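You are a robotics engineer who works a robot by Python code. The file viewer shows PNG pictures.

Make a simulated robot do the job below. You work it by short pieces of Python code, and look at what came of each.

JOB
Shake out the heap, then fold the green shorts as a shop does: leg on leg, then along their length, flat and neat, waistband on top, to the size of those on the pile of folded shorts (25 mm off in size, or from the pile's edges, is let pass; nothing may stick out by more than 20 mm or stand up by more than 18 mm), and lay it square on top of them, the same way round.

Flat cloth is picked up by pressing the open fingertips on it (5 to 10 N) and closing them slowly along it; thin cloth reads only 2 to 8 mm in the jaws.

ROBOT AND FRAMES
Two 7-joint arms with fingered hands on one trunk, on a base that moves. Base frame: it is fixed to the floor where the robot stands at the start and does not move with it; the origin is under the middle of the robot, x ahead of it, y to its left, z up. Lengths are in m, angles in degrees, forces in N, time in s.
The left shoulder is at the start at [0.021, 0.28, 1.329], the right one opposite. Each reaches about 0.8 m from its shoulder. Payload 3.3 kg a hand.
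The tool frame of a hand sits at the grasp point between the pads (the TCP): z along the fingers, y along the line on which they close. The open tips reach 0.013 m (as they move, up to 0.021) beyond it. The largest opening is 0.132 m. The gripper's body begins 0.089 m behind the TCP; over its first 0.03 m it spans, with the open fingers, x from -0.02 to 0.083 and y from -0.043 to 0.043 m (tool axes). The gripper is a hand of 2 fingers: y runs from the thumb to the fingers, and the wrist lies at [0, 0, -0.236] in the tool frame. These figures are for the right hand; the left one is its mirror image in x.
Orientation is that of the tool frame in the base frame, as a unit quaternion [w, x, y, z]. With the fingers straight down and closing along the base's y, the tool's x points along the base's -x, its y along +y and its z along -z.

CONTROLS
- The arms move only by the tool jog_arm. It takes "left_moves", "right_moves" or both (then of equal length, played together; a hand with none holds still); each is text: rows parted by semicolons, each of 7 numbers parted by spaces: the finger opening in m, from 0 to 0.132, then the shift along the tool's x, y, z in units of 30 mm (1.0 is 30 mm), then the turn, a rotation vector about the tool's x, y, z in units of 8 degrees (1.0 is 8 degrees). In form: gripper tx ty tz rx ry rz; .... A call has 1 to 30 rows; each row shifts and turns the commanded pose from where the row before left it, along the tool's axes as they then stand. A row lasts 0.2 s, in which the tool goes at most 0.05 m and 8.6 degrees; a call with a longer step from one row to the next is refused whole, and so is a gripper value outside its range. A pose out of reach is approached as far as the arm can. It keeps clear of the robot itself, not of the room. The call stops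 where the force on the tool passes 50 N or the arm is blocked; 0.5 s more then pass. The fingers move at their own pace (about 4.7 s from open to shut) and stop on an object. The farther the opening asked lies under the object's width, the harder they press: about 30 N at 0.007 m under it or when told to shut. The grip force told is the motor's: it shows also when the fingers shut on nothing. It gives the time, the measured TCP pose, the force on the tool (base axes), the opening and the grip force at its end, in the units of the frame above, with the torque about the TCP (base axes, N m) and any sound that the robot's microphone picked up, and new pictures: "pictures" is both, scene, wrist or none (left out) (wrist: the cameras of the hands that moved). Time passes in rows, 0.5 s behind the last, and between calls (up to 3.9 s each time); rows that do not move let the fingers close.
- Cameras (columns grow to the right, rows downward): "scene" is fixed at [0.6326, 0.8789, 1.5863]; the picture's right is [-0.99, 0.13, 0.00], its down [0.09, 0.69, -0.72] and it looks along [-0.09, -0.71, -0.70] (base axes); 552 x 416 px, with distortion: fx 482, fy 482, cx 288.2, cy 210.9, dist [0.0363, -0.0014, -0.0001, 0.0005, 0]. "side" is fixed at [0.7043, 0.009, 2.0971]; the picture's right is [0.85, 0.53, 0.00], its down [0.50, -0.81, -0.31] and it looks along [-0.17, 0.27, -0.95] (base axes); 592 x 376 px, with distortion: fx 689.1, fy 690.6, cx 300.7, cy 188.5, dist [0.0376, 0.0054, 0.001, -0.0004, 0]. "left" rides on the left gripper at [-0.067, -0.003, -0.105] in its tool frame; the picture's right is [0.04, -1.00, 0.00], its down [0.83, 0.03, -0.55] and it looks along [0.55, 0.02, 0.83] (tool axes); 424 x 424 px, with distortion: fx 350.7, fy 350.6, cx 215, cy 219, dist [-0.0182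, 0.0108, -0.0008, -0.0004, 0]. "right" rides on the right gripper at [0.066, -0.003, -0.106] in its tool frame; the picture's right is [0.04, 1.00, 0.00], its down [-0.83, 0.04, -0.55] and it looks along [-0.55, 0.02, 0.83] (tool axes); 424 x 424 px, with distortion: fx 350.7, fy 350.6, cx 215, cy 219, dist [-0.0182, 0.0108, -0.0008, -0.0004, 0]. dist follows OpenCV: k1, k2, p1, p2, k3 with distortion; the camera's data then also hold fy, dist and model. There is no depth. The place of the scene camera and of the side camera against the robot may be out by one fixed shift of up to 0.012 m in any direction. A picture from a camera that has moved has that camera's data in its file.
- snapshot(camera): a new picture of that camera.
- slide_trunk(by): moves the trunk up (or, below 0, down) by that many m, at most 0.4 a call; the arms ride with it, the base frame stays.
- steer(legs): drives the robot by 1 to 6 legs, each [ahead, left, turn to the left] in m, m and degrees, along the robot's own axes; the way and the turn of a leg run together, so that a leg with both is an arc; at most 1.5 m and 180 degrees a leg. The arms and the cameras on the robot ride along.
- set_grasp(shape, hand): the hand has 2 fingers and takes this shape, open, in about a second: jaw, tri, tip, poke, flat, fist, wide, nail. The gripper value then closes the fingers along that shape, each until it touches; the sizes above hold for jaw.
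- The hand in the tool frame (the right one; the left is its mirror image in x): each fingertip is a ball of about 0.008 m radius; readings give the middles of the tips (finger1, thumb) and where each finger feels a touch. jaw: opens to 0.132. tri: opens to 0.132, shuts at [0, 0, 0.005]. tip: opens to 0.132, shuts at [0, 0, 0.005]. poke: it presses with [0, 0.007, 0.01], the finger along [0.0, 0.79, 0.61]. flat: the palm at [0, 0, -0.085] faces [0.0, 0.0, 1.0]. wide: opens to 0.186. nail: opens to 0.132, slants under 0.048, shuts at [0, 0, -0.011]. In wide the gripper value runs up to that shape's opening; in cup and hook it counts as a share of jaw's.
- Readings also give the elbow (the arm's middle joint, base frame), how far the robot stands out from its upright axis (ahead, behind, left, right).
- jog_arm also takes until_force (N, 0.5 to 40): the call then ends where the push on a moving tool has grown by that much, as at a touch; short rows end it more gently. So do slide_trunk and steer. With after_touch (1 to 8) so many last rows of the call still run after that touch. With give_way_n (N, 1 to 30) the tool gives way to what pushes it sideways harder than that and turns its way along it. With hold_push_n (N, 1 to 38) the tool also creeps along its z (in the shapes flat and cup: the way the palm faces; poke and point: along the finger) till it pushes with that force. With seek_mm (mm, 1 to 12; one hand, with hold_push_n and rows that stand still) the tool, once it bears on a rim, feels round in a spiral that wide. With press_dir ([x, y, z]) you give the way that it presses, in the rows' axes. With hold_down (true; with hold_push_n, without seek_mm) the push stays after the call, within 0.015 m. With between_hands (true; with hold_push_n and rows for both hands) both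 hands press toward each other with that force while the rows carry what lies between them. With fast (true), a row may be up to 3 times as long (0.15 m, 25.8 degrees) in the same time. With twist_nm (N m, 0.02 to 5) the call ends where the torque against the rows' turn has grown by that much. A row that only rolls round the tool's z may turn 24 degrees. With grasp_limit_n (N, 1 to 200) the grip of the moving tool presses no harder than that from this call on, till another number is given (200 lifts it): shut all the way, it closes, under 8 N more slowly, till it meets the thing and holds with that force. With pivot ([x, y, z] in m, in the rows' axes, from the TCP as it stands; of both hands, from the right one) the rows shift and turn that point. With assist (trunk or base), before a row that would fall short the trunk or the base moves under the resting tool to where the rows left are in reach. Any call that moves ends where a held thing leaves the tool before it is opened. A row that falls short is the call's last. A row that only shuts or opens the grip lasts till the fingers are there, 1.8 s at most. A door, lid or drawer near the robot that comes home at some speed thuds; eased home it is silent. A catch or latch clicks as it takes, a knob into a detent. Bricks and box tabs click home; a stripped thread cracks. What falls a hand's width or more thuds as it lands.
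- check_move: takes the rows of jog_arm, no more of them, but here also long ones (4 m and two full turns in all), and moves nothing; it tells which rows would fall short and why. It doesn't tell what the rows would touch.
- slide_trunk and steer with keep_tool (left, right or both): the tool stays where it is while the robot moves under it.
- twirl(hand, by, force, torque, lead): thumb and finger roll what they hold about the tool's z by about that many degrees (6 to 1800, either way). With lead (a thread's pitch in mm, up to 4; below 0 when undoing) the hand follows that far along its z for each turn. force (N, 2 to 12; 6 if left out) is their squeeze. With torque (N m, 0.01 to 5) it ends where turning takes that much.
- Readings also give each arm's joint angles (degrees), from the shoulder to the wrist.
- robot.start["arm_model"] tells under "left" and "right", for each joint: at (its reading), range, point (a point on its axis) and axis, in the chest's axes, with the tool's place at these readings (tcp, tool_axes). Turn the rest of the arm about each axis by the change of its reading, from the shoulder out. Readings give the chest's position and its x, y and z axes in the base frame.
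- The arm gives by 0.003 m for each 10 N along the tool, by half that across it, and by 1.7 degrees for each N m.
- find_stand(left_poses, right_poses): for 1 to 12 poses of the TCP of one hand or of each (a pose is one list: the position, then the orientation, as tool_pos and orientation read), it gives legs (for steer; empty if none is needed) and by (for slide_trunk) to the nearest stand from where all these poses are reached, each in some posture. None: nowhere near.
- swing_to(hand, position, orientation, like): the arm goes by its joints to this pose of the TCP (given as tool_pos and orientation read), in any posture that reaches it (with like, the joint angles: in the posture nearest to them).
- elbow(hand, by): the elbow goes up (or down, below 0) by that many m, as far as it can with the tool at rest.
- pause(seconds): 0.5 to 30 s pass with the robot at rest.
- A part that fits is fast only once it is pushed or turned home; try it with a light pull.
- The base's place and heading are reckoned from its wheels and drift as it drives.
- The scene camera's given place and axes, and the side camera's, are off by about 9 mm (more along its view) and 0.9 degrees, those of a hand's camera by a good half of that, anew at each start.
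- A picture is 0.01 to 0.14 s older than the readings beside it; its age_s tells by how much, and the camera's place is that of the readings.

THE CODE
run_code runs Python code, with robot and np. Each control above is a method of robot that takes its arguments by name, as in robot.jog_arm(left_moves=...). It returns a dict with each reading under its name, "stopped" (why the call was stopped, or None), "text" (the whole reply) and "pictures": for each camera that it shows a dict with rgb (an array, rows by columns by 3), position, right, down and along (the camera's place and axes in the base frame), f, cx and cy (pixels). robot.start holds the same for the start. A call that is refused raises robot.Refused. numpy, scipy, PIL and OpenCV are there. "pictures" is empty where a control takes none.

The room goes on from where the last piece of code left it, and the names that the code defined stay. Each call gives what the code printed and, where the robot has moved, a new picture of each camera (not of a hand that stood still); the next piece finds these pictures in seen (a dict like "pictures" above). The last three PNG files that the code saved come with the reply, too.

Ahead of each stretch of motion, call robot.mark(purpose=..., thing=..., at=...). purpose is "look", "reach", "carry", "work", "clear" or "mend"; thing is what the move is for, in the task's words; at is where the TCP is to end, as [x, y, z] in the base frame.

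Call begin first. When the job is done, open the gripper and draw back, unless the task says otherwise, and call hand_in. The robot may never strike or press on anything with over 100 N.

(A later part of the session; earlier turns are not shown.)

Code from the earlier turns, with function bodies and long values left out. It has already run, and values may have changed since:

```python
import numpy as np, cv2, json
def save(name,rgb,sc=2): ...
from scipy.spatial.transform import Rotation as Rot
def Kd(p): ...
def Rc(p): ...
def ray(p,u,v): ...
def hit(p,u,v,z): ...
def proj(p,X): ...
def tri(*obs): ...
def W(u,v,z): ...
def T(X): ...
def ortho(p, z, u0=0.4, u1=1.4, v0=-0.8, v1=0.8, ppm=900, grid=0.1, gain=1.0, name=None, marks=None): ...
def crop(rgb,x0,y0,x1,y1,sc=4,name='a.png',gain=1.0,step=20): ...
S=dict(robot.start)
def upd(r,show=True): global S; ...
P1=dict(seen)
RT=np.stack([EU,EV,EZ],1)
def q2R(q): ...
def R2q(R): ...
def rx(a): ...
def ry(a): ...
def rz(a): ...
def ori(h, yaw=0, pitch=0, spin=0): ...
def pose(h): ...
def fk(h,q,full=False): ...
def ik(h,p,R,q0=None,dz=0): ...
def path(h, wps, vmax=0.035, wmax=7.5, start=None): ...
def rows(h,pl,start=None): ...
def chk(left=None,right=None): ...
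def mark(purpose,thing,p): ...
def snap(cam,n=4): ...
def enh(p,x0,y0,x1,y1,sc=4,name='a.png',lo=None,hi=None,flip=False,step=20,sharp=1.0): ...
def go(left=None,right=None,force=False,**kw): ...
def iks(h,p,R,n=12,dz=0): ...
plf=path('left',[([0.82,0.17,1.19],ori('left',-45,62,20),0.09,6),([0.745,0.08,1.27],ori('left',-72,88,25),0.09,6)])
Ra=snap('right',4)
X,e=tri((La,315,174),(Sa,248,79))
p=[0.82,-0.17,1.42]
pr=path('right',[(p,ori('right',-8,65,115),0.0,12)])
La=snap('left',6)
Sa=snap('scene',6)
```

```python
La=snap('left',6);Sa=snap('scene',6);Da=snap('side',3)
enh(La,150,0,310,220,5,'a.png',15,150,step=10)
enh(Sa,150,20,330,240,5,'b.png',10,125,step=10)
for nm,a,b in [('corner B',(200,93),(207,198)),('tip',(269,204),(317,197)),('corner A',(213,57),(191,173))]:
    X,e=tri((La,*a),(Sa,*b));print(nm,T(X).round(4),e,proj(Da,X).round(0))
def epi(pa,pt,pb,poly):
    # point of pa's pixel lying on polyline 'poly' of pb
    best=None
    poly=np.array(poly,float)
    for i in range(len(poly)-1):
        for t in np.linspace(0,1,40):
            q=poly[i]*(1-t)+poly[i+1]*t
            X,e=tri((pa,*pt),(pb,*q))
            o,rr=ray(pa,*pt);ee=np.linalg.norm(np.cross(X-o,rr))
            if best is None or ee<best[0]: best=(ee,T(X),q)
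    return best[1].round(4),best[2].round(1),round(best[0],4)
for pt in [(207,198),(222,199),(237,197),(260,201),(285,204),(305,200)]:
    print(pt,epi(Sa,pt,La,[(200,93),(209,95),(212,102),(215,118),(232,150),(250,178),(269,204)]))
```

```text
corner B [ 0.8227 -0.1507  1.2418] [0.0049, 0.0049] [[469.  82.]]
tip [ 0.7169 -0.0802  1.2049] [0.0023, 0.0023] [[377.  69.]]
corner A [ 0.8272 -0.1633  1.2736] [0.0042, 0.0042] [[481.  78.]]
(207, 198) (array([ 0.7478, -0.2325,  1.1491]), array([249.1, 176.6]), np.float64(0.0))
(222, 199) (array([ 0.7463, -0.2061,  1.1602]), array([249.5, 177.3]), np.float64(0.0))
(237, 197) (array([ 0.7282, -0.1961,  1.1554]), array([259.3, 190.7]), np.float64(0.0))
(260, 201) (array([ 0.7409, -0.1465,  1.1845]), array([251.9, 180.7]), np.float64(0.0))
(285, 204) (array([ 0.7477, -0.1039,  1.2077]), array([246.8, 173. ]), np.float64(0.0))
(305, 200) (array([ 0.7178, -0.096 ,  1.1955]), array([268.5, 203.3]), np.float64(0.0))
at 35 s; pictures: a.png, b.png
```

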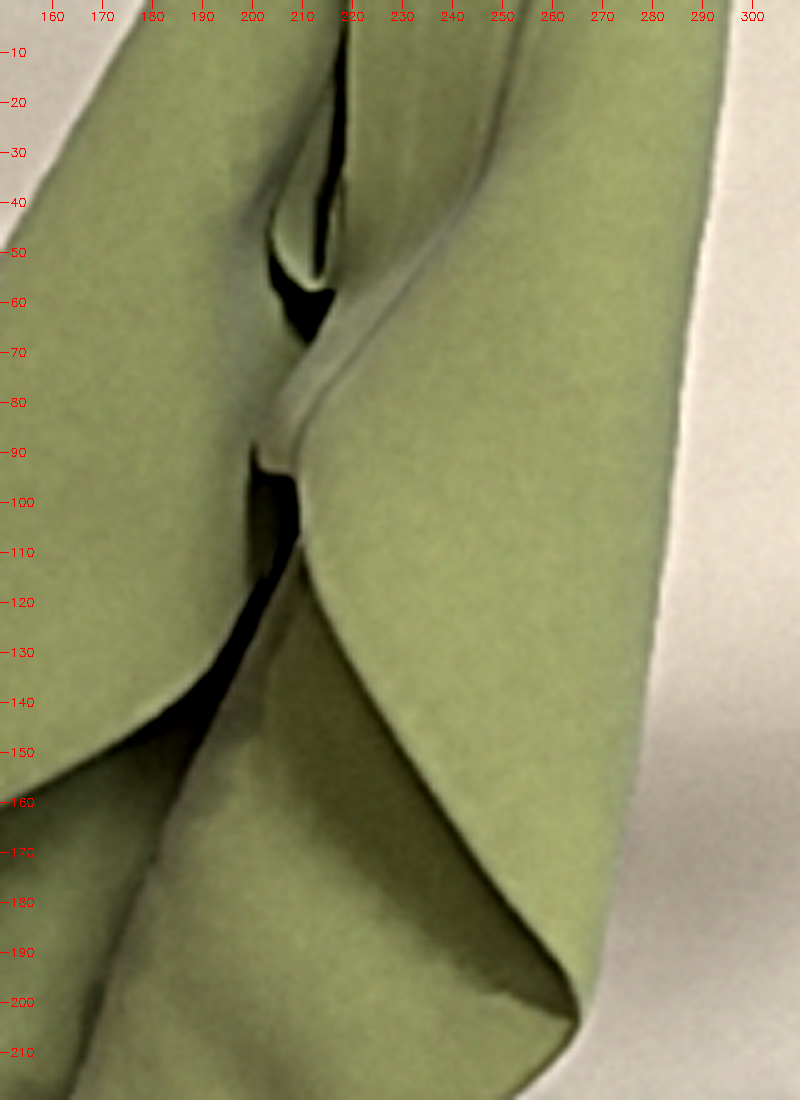

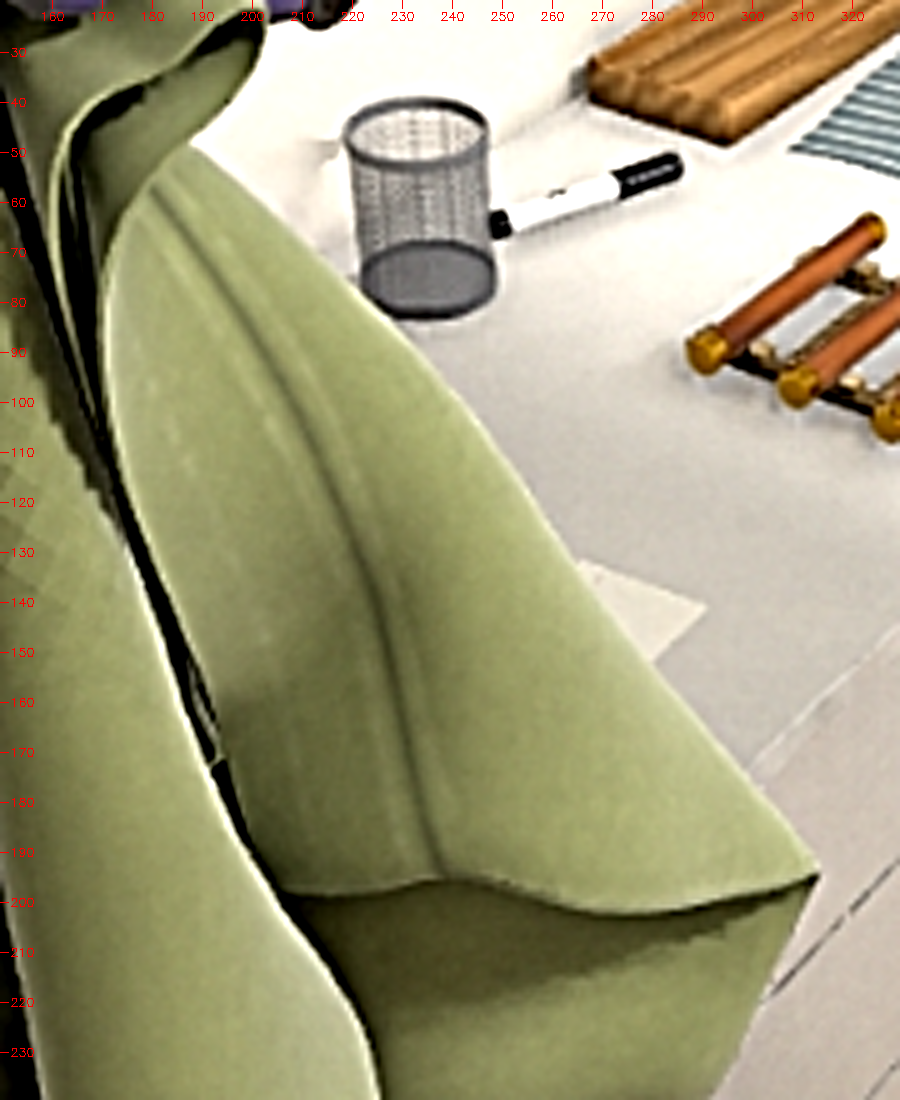

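```python
for nm,a,b in [('stitch',(209,95),(237,196)),('tip',(265,204),(313,195)),('kink up',(246,37),(219,118))]:
    X,e=tri((La,*a),(Sa,*b));print(nm,T(X).round(4),e)
for dv in (0,0.08):
  for yaw,pit,spin in [(-65,125,0),(-55,130,0),(-65,125,15),(-50,120,0),(-45,135,0)]:
    p=np.array([0.797,-0.118+dv,1.255]);R=ori('left',yaw,pit,spin)
    print(dv,yaw,pit,spin,ik('left',p,R))
    pl=path('left',[(p-0.09*R[:,2],R,0.04,12),(p,R,0.04,4)])
    print('   ',robot.check_move(left_moves=rows('left',pl))['text'].split('\n')[0][:260])
```

```text
stitch [ 0.8078 -0.1216  1.2509] [0.0034, 0.0034]
tip [ 0.7181 -0.0851  1.203 ] [0.0048, 0.0048]
kink up [ 0.7962 -0.1503  1.313 ] [0.0157, 0.0157]
0 -65 125 0 (array([  69.,  -11., -139.,   44.,   82.,   -9., -170.]), np.float64(9.0), np.float64(3.1))
    left hand would fall short: row 4, 5, 6, 7, 8, 9, 10, 11, 12 (row 4: joint 3, 7 at its end (1 is at the shoulder); short by 0.012 m and 4.0 degrees; another posture of the arm reaches the last pose; with assist the robot looks for a place from which the rows a
0 -55 130 0 (array([  55.,  -21., -129.,   17.,   82.,   -3., -170.]), np.float64(15.6), np.float64(4.3))
    left hand would fall short: row 3, 4, 5, 6, 7, 8, 9, 10, 11, 12 (row 3: joint 3, 7 at its end (1 is at the shoulder); short by 0.009 m and 3.0 degrees; another posture of the arm reaches the last pose; with assist the robot looks for a place from which the row
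0 -65 125 15 (array([  69.,   -5., -128.,   60.,   76.,   -4., -170.]), np.float64(0.0), np.float64(0.0))
    left hand would fall short: row 6, 7, 9, 10, 12 (row 6: joint 3, 7 at its end (1 is at the shoulder); short by 0.014 m and 4.0 degrees; another posture of the arm reaches the last pose; with assist the robot looks for a place from which the rows are in reach)
0 -50 120 0 (array([  59.,  -21., -145.,   21.,   82.,  -23., -170.]), np.float64(25.9), np.float64(11.5))
    left hand would fall short: row 3, 4, 5, 6, 7, 8, 9, 10, 11, 12 (row 3: joint 3, 7 at its end (1 is at the shoulder); short by 0.007 m and 3.0 degrees; another posture of the arm reaches the last pose; with assist the robot looks for a place from which the row
0 -45 135 0 (array([  59.,  -21., -144.,   17.,   82.,  -22., -170.]), np.float64(27.7), np.float64(8.6))
    left hand would fall short: row 3, 4, 5, 6, 7, 8, 9, 10, 11, 12 (row 3: joint 3, 7 at its end (1 is at the shoulder); short by 0.016 m and 6.0 degrees; the last pose is in reach with the trunk moved by -0.05 m; with assist the robot looks for a place from whic
0.08 -65 125 0 (array([  68.,    5., -127.,   55.,   82.,   10., -170.]), np.float64(15.7), np.float64(7.7))
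    left hand would fall short: row 4, 5, 6, 7, 8, 9, 10, 11, 12 (row 4: joint 3, 7 at its end (1 is at the shoulder); short by 0.007 m and 4.0 degrees; another posture of the arm reaches the last pose; with assist the robot looks for a place from which the rows a
0.08 -55 130 0 (array([  47.,  -21.,  -75.,   10.,   82.,   56., -170.]), np.float64(24.8), np.float64(10.6))
    left hand would fall short: row 3, 4, 5, 6, 7, 8, 9, 10, 11, 12 (row 3: joint 3, 7 at its end (1 is at the shoulder); short by 0.006 m and 3.0 degrees; another posture of the arm reaches the last pose; with assist the robot looks for a place from which the row
0.08 -65 125 15 (array([  73.,    8., -132.,   72.,   82.,    1., -170.]), np.float64(2.5), np.float64(1.3))
    left hand would fall short: row 6, 7, 9, 11 (row 6: joint 3, 7 at its end (1 is at the shoulder); short by 0.008 m and 4.0 degrees; another posture of the arm reaches the last pose; with assist the robot looks for a place from which the rows are in reach)
0.08 -50 120 0 (array([  82.,    4., -145.,   67.,   82.,  -12., -170.]), np.float64(39.1), np.float64(17.6))
    left hand would fall short: row 3, 4, 5, 6, 7, 8, 9, 10, 11, 12 (row 3: joint 3, 7 at its end (1 is at the shoulder); short by 0.004 m and 3.0 degrees; another posture of the arm reaches the last pose; with assist the robot looks for a place from which the row
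0.08 -45 135 0 (array([  47.,  -21.,  -76.,   10.,   82.,   53., -170.]), np.float64(30.7), np.float64(14.3))
    left hand would fall short: row 3, 4, 5, 6, 7, 8, 9, 10, 11, 12 (row 3: joint 3, 7 at its end (1 is at the shoulder); short by 0.01 m and 6.0 degrees; another posture of the arm reaches the last pose; with assist the robot looks for a place from which the rows
at 35 s; pictures: scene, side
```

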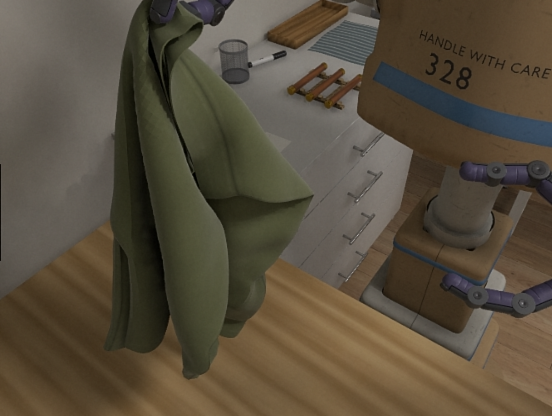

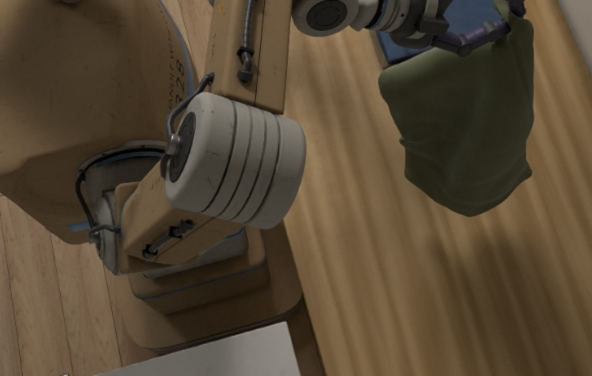

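```python
import os; print(os.cpu_count())
p=np.array([0.797,-0.118,1.255])
for dp in ([0,0,0],[-0.03,0.08,0.06]):
  for yaw,pit,spin in [(-60,135,0),(-60,135,180),(-60,135,-180+20)]:
    print(dp,yaw,pit,spin)
    for o in iks('left',p+dp,ori('left',yaw,pit,spin),6): print('  ',o)
# torso from scene + side silhouettes
crop(P1['scene']['rgb'],340,0,552,260,3.5,'a.png',1.7)
crop(Sa['rgb'],340,0,552,260,3.5,'b.png',1.7)
crop(Da['rgb'],0,0,320,376,2.8,'c.png',1.9)
```

```text
2
[0, 0, 0] -60 135 0
   (4, array([ 27., -21., -17.,  60., -41.,  38.,  81.]), array([0.51, 0.18, 1.1 ]))
   (5, array([ 33.,  -9., -52.,  65.,   9.,  42., 118.]), array([0.53, 0.22, 1.1 ]))
[0, 0, 0] -60 135 180
   (0, array([ 33.,  -9., -53.,  65.,  10.,  42., -62.]), array([0.53, 0.22, 1.1 ]))
   (3, array([ 29., -13., -38.,  65., -11.,  42., -77.]), array([0.51, 0.21, 1.09]))
   (5, array([ 30., -11., -44.,  66.,  -3.,  43., -71.]), array([0.52, 0.22, 1.09]))
[0, 0, 0] -60 135 -160
   (0, array([ 31., -10., -48.,  65.,   4.,  42., -46.]), array([0.52, 0.22, 1.09]))
   (5, array([ 50., -11., -96.,  47.,  67.,  26.,   3.]), array([0.57, 0.21, 1.15]))
[-0.03, 0.08, 0.06] -60 135 0
[-0.03, 0.08, 0.06] -60 135 180
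   (0, array([ 43.,  14., -75.,  95.,  38.,  21., -44.]), array([0.56, 0.33, 1.12]))
   (2, array([ 42.,  14., -75.,  95.,  38.,  21., -44.]), array([0.56, 0.33, 1.12]))
   (5, array([  70.,    9., -120.,   86.,   82.,    1.,  -25.]), array([0.63, 0.31, 1.21]))
[-0.03, 0.08, 0.06] -60 135 -160
   (0, array([ 40.,  13., -71.,  96.,  34.,  22., -26.]), array([0.55, 0.33, 1.11]))
   (2, array([ 15., -21.,  -5.,  93., -50.,  18., -66.]), array([0.46, 0.18, 1.07]))
   (4, array([ 38.,  13., -68.,  96.,  30.,  23., -28.]), array([0.55, 0.33, 1.11]))
   (5, array([  70.,    9., -120.,   86.,   82.,    1.,   -5.]), array([0.63, 0.31, 1.21]))
at 35 s; pictures: a.png, b.png, c.png
```

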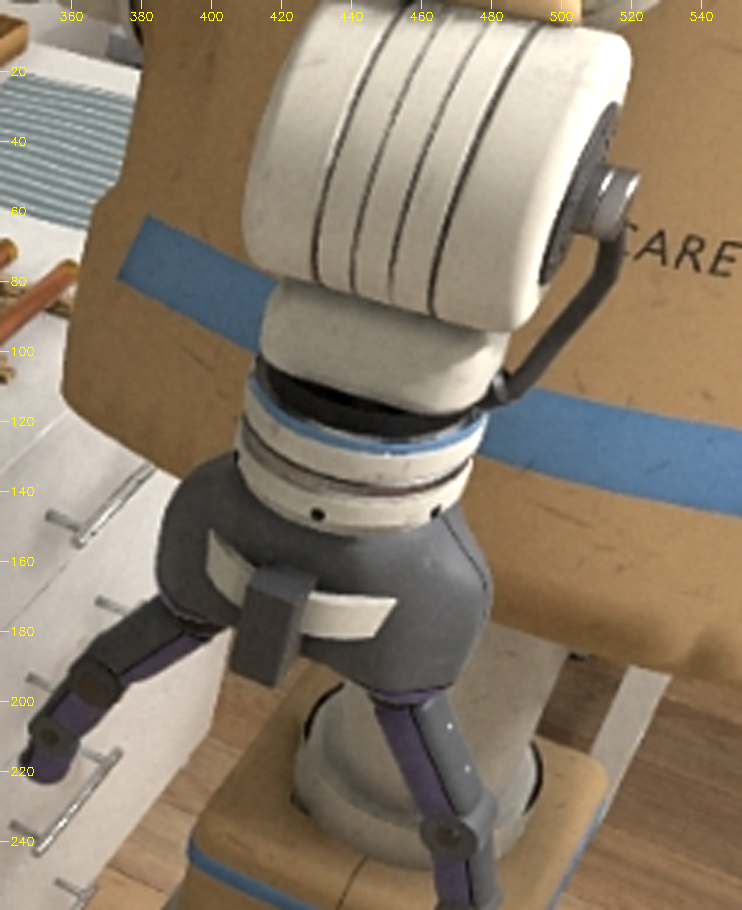

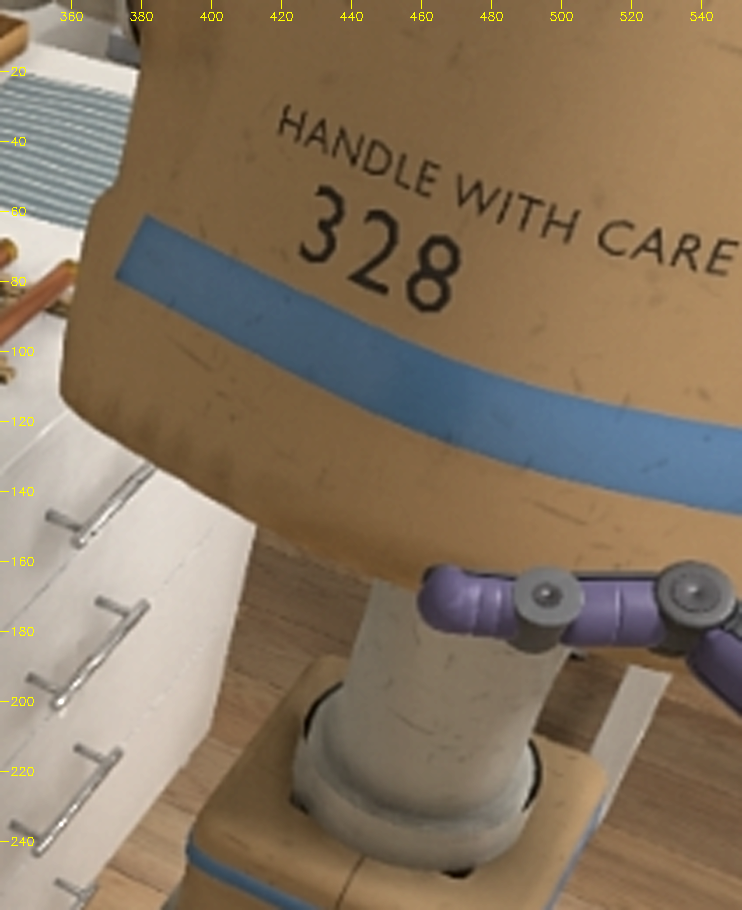

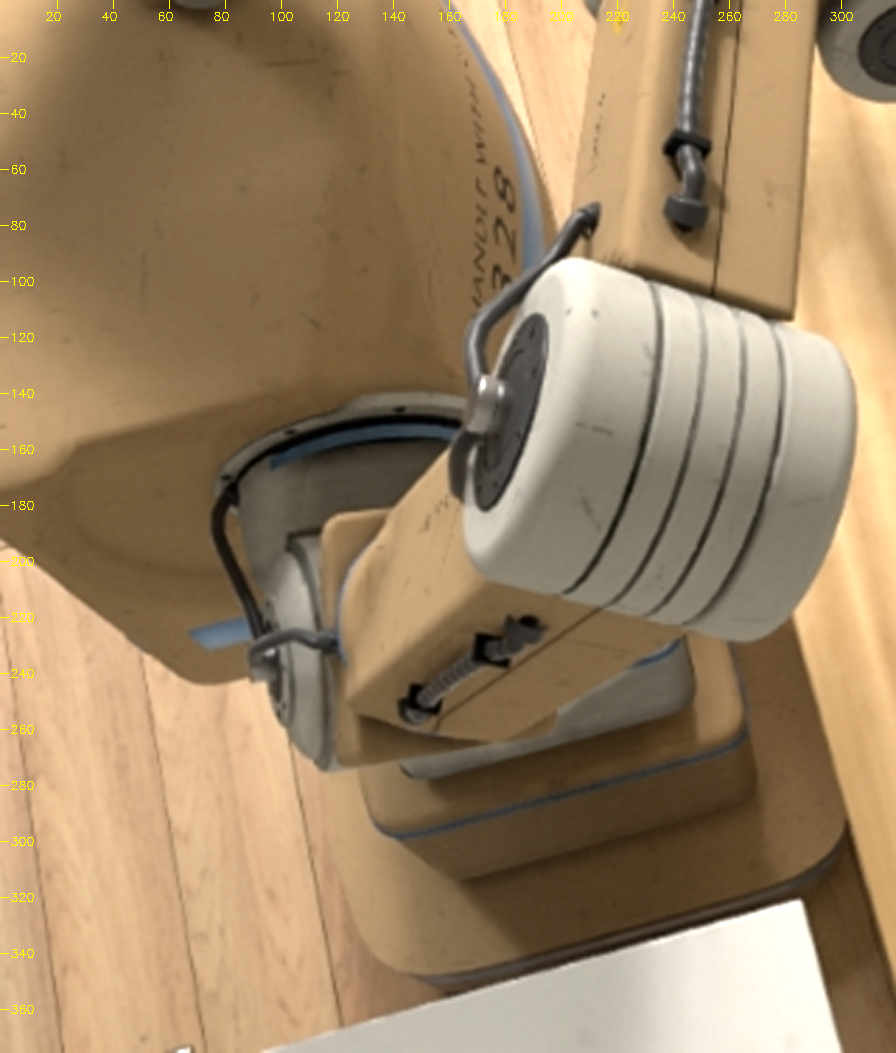

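```python
print('8 on torso',T(tri((Sa,465,79),(Da,179,66))[0]),tri((Sa,465,79),(Da,179,66))[1])
for pt in [(357,112),(410,149),(460,167),(540,191)]:
    o,rr=ray(Sa,*pt);o=T(o);rr=T(rr)
    print(pt,[(o+rr*(u_-o[0])/rr[0]).round(3).tolist() for u_ in (0.46,0.49,0.52)])
pR,RR=pose('right')
for d in ([0,0.07,0.08],[0.02,0.08,0.06],[0,0.1,0.05]):
    d=np.array(d);g=np.array([0.803,-0.12,1.258])+d
    for yaw,pit in [(-60,140),(-60,150)]:
        R=ori('left',yaw,pit,180)
        pre=g-0.14*R[:,2]
        plf=path('left',[([0.78,0.12,1.22],ori('left',-66,112,100),0.05,11),(pre,R,0.045,11),(g,R,0.045,6)])
        pr=path('right',[(pR+d,RR,0.0,12),(None,None,0.0,16)])
        print(d,yaw,pit,pre.round(3),ik('left',g,R,[40,10,-70,90,30,20,-45]));print('   ',[l[:200] for l in robot.check_move(left_moves=rows('left',plf),right_moves=rows('right',pr))['text'].split('\n') if 'fingertips' not in l])
```

```text
8 on torso [ 0.44259571 -0.02227846  1.25110415] [0.0042, 0.0042]
(357, 112) [[0.46, -0.166, 1.157], [0.49, -0.151, 1.178], [0.52, -0.137, 1.199]]
(410, 149) [[0.46, -0.067, 1.126], [0.49, -0.057, 1.148], [0.52, -0.048, 1.171]]
(460, 167) [[0.46, 0.014, 1.127], [0.49, 0.02, 1.149], [0.52, 0.026, 1.172]]
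(540, 191) [[0.46, 0.126, 1.136], [0.49, 0.126, 1.158], [0.52, 0.126, 1.18]]
[0.   0.07 0.08] -60 140 [0.758 0.028 1.231] (array([ 43.,   4., -65.,  81.,  33.,  30., -42.]), np.float64(0.0), np.float64(0.0))
    ['every row is in reach']
[0.   0.07 0.08] -60 150 [0.768 0.011 1.217] (array([ 40.,  -6., -58.,  66.,  34.,  47., -41.]), np.float64(0.0), np.float64(0.0))
    ['every row is in reach']
[0.02 0.08 0.06] -60 140 [0.778 0.038 1.211] (array([ 43.,   3., -63.,  74.,  32.,  36., -39.]), np.float64(0.0), np.float64(0.0))
    ['every row is in reach']
[0.02 0.08 0.06] -60 150 [0.788 0.021 1.197] (array([ 40.,  -9., -53.,  58.,  31.,  55., -40.]), np.float64(0.0), np.float64(0.0))
    ['every row is in reach']
[0.   0.1  0.05] -60 140 [0.758 0.058 1.201] (array([ 40.,   9., -65.,  81.,  34.,  35., -40.]), np.float64(0.0), np.float64(0.0))
    ['every row is in reach']
[0.   0.1  0.05] -60 150 [0.768 0.041 1.187] (array([ 37.,  -3., -57.,  67.,  34.,  52., -39.]), np.float64(0.0), np.float64(0.0))
    ['every row is in reach']
at 35 s; pictures: scene, side
```

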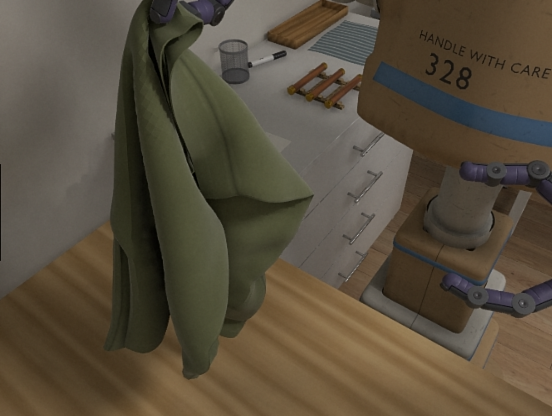

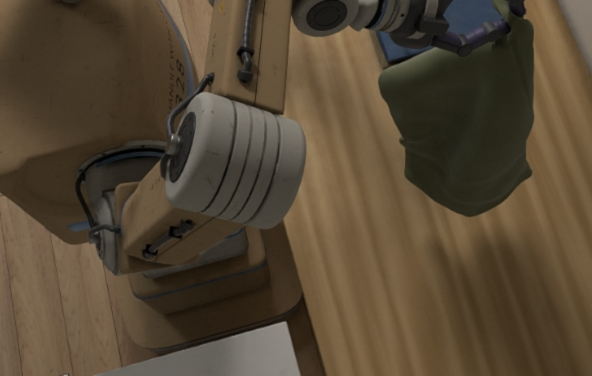

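```python
d=np.array([0,0.07,0.08]);g=np.array([0.803,-0.12,1.258])+d
R=ori('left',-60,143,180);pre=g-0.14*R[:,2]
plf=path('left',[([0.78,0.13,1.22],ori('left',-66,112,100),0.05,11),(pre,R,0.045,12)])
def ease(h,p1,R1,g,n,start=None):
    p,R=pose(h) if start is None else start[:2];p1=np.array(p1,float);rv=Rot.from_matrix(R.T@R1).as_rotvec();o=[]
    for i in range(1,n+1):
        t=i/n;s_=0.5-0.5*np.cos(np.pi*t)
        o.append((p+(p1-p)*s_,R@Rot.from_rotvec(rv*s_).as_matrix(),g))
    return o
pr=ease('right',pR+d,RR,0.0,14)
mark('reach','waistband corner of the green shorts',pre)
r=go(plf,pr)
Lb=snap('left',6);Sb=snap('scene',6)
enh(Lb,0,0,424,424,2.4,'a.png',5,130)
enh(Sb,60,0,420,330,3,'b.png',10,125)
```

```text
stopped: None t 40.9
left uvz [0.7603 0.0219 1.2263] F [-1.1 -2.1  0.9] w 0.0441 gf 0.0 q [33.5, 11.9, -76.5, 74.8, 56.2, 47.1, -29.3]
right uvz [ 0.8201 -0.1001  1.4996] F [ 0.1 -0.4 -2.6] w 0.0001 gf 30.1 q [162.2, 0.6, -109.5, 86.5, -78.5, 7.5, 153.4]
at 41 s; pictures: scene, right, left, side, a.png, b.png
```

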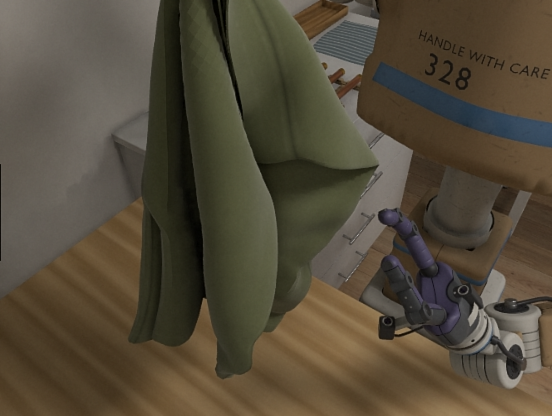

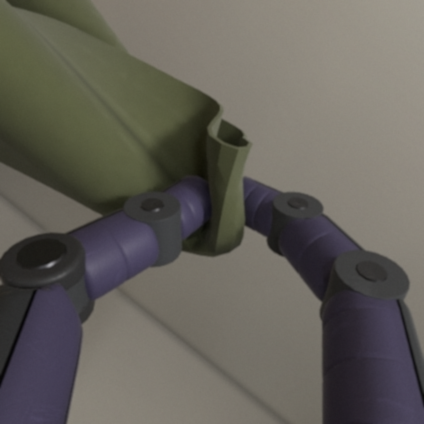

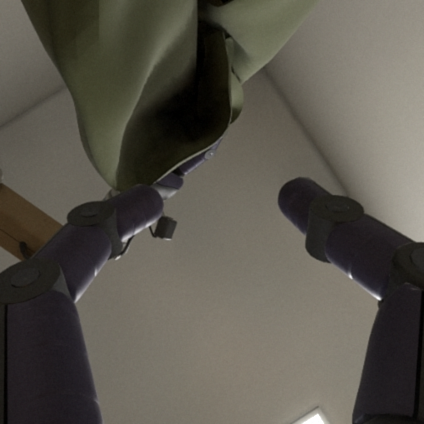

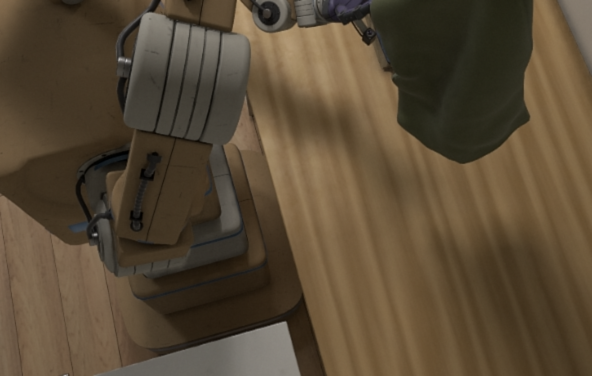

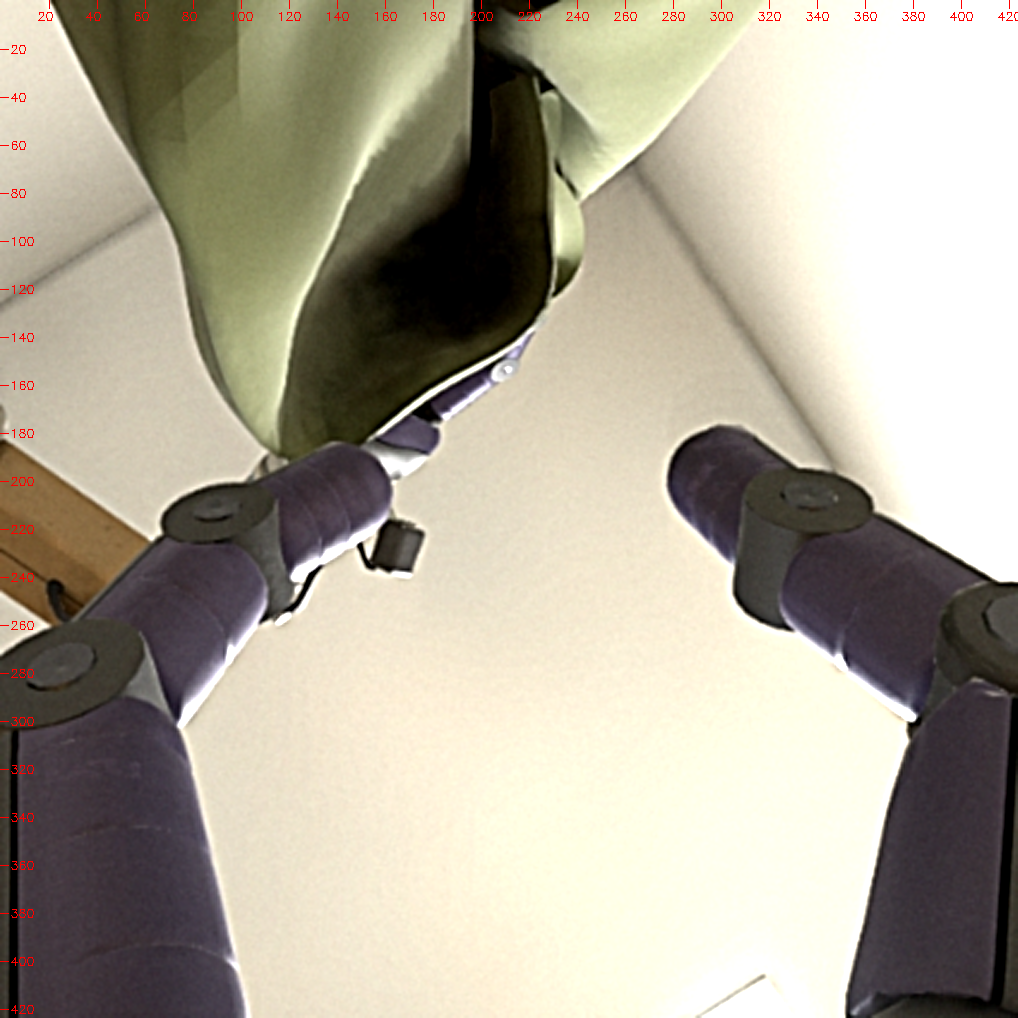

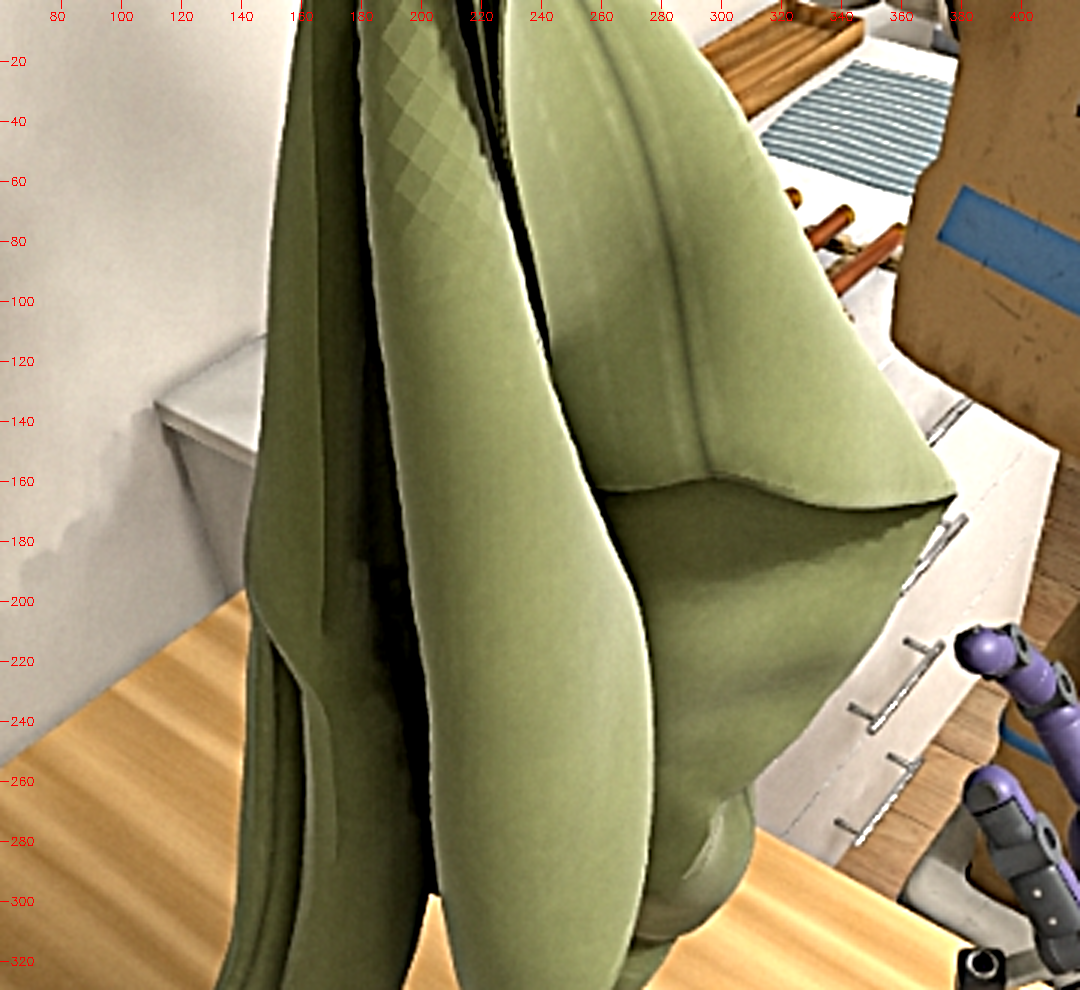

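```python
Lb=snap('left',6);Sb=snap('scene',6)
def tips(h):
    p,R=pose(h);return [p+R@np.array(t) for t in S[h+'_fingertips']]
def pj(p,Xt): return proj(p,np.atleast_2d(Xt)@RT.T)
print(pj(Sb,tips('left')).round(1),pj(Lb,tips('left')).round(1))
edge=[(116,190),(150,184),(170,168),(195,153),(220,137),(228,122),(230,100),(228,65),(222,32)]
for pt in [(258,163),(275,162),(296,158),(315,163),(335,168),(355,169),(378,165)]:
    print(pt,epi(Sb,pt,Lb,edge))
enh(Lb,100,0,320,220,4.5,'a.png',3,90,step=10)
enh(Sb,230,110,440,330,4.5,'b.png',10,125,step=10)
```

```text
[[377.1 223.3]
 [379.1 268.7]] [[136.9 206.9]
 [301.6 199.8]]
(258, 163) (array([ 0.8246, -0.0767,  1.3295]), array([225.1,  48.9]), np.float64(0.0001))
(275, 162) (array([ 0.8187, -0.0631,  1.3329]), array([228.4,  72.2]), np.float64(0.0001))
(296, 158) (array([ 0.8103, -0.0475,  1.3388]), array([229.9, 101.1]), np.float64(0.0001))
(315, 163) (array([ 0.8007, -0.0345,  1.3333]), array([228.1, 121.4]), np.float64(0.0))
(335, 168) (array([ 0.7829, -0.0248,  1.3206]), array([212.3, 141.9]), np.float64(0.0001))
(355, 169) (array([ 0.7524, -0.0199,  1.3016]), array([170.6, 167.6]), np.float64(0.0))
(378, 165) (array([ 0.7194, -0.0165,  1.286 ]), array([116., 190.]), np.float64(0.0049))
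at 41 s; pictures: a.png, b.png
```

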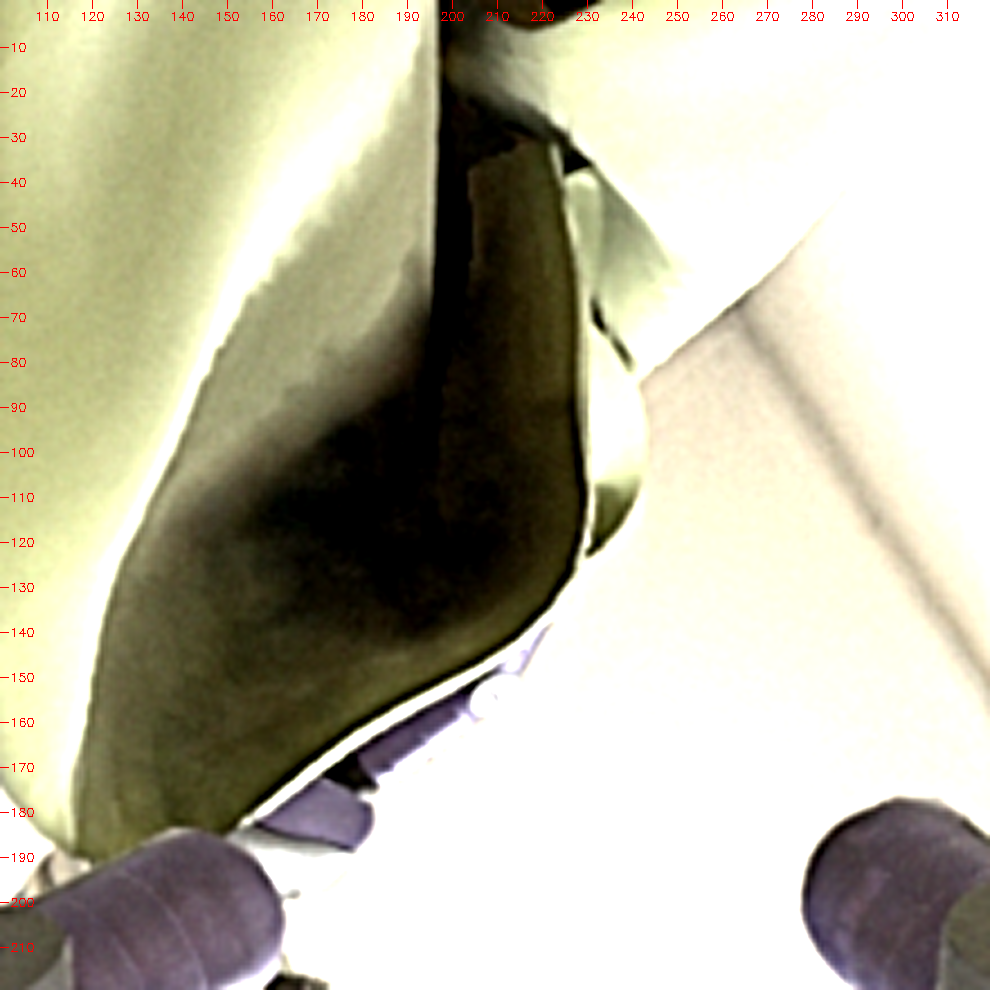

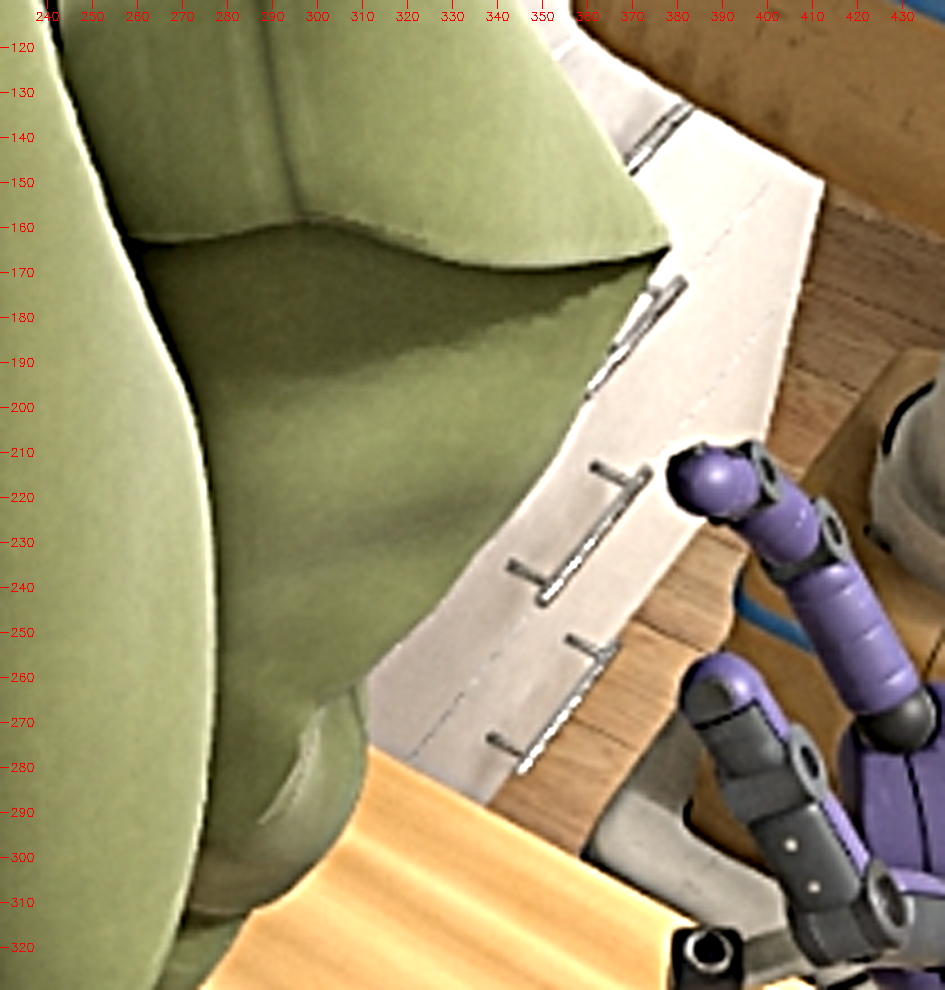

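```python
off=np.array([9.5,-6.5])
Xs,e=tri((Lb,229,92),(Sb,*(np.array([296,158])-off)));Xs=T(Xs);print(Xs,e)
Xc,_,e=epi(Sb,np.array([258,163])-off,Lb,edge);print(Xc,e)
dirc=(Xc-Xs)/np.linalg.norm(Xc-Xs);print(np.degrees(np.arctan2(dirc[1],dirc[0])))
gL=Xs+dirc*0.008+np.array([0,0,0.018])
RgL=ori('left',-62,146,180)
print(gL, pj(Lb,gL))
p=gL-0.052*RgL[:,2]
mark('reach','waistband corner of the green shorts',p)
r=go(ease('left',p,RgL,0.03,6))
Lb=snap('left',4);Sb=snap('scene',4)
print(pj(Lb,gL),pj(Lb,[Xs,Xc]))
enh(Lb,60,0,400,300,3,'a.png',3,110,step=20)
enh(Sb,200,80,440,330,4,'b.png',10,125,step=10)
```

```text
[ 0.81354117 -0.05261981  1.33296528] [0.002, 0.002]
[ 0.8275 -0.0843  1.3216] 0.0011
-66.22088830044468
[ 0.81660593 -0.05957542  1.34846995] [[228.36850454  88.03528225]]
stopped: None t 42.8
left uvz [ 0.8031 -0.034   1.3055] F [-1.4 -1.9  0.6] w 0.0297 gf 0.1 q [43.3, 0.4, -71.7, 67.0, 49.7, 42.2, -28.4]
right uvz [ 0.8199 -0.1007  1.4998] F [ 0.1 -0.1 -2.4] w 0.0001 gf 29.6 q [162.3, 0.6, -109.4, 86.6, -78.5, 7.6, 153.4]
[[214.34387603 153.39389411]] [[215.49121453 163.82929739]
 [205.73261662  74.29888124]]
at 43 s; pictures: scene, left, side, a.png, b.png
```

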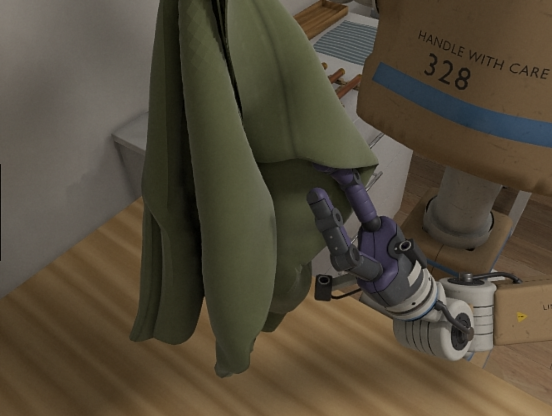

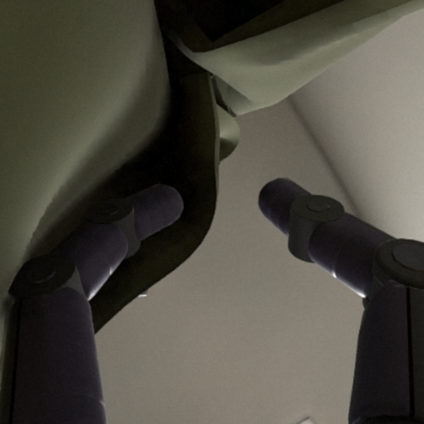

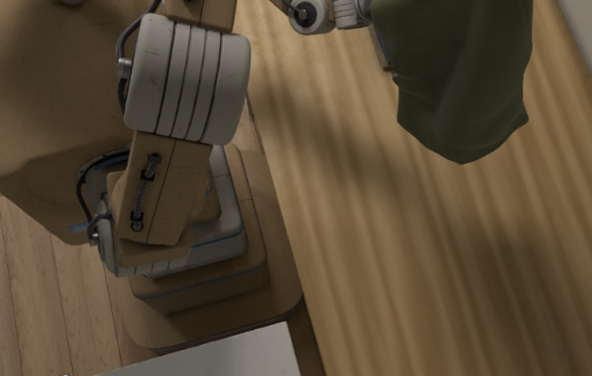

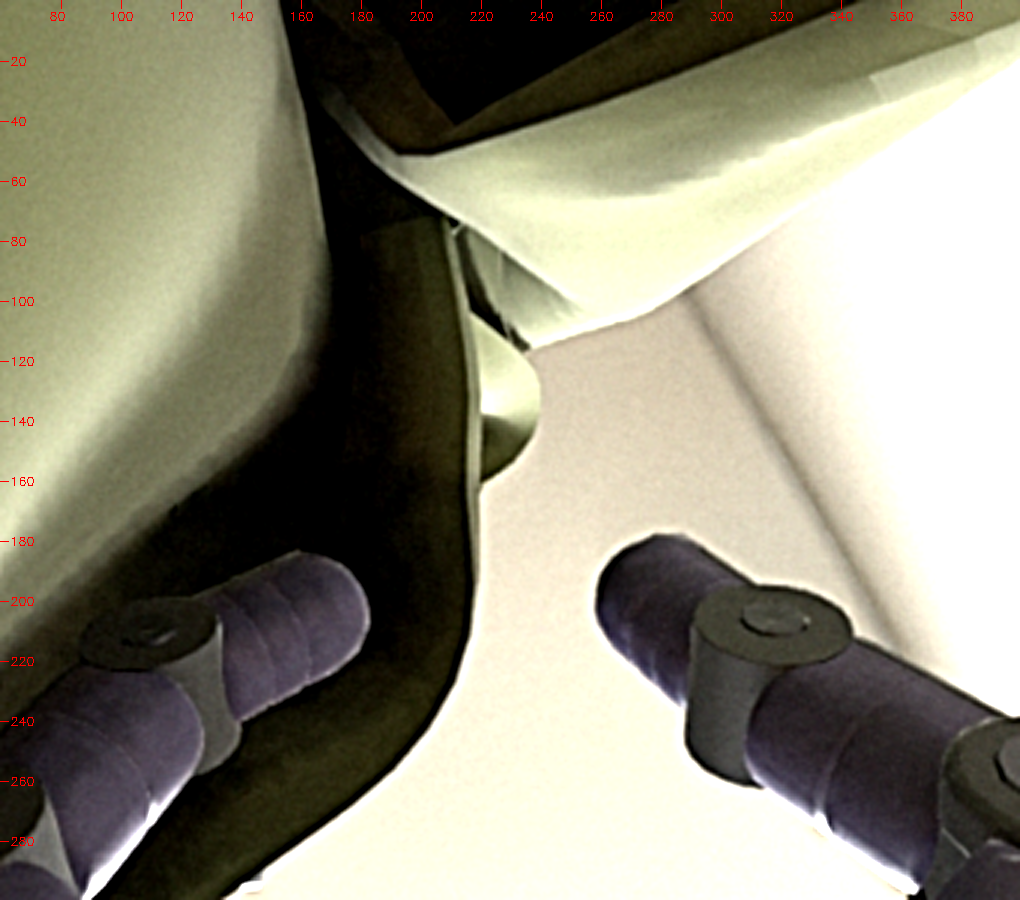

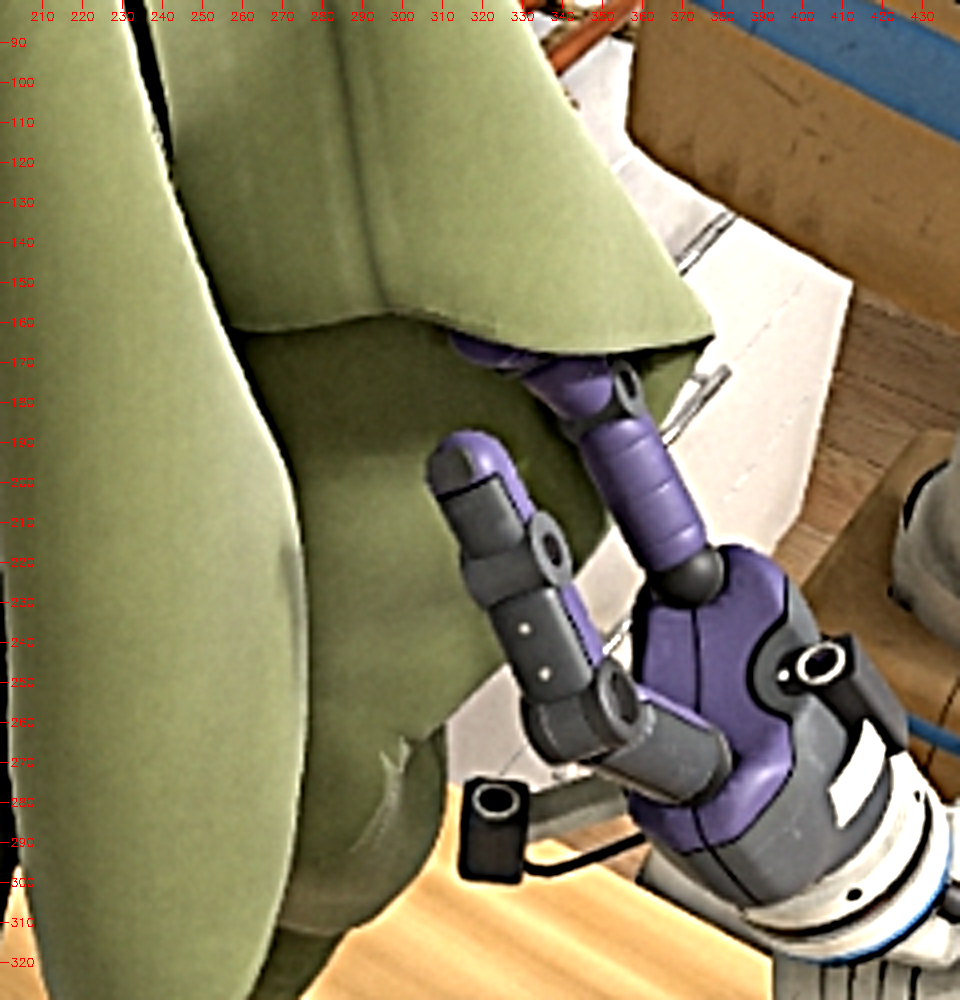

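```python
p=gL+dirc*0.002+np.array([0,0,-0.001])
mark('reach','waistband corner of the green shorts',p)
r=go(path('left',[(p,RgL,0.028,5),(None,None,0.0,2)]))
Lb=snap('left',4);Sb=snap('scene',4)
enh(Lb,60,0,400,320,3,'a.png',3,110,step=20)
enh(Sb,180,60,420,310,4,'b.png',10,125,step=10)
```

```text
stopped: None t 46.6
left uvz [ 0.8176 -0.0617  1.3465] F [-1.1 -1.9  0.7] w 0.0 gf 30.3 q [48.5, -4.0, -70.4, 64.7, 46.5, 37.7, -29.5]
right uvz [ 0.82   -0.101   1.4997] F [-0.  -0.1 -2.4] w 0.0001 gf 29.8 q [162.3, 0.6, -109.4, 86.6, -78.5, 7.6, 153.4]
at 47 s; pictures: scene, left, side, a.png, b.png
```

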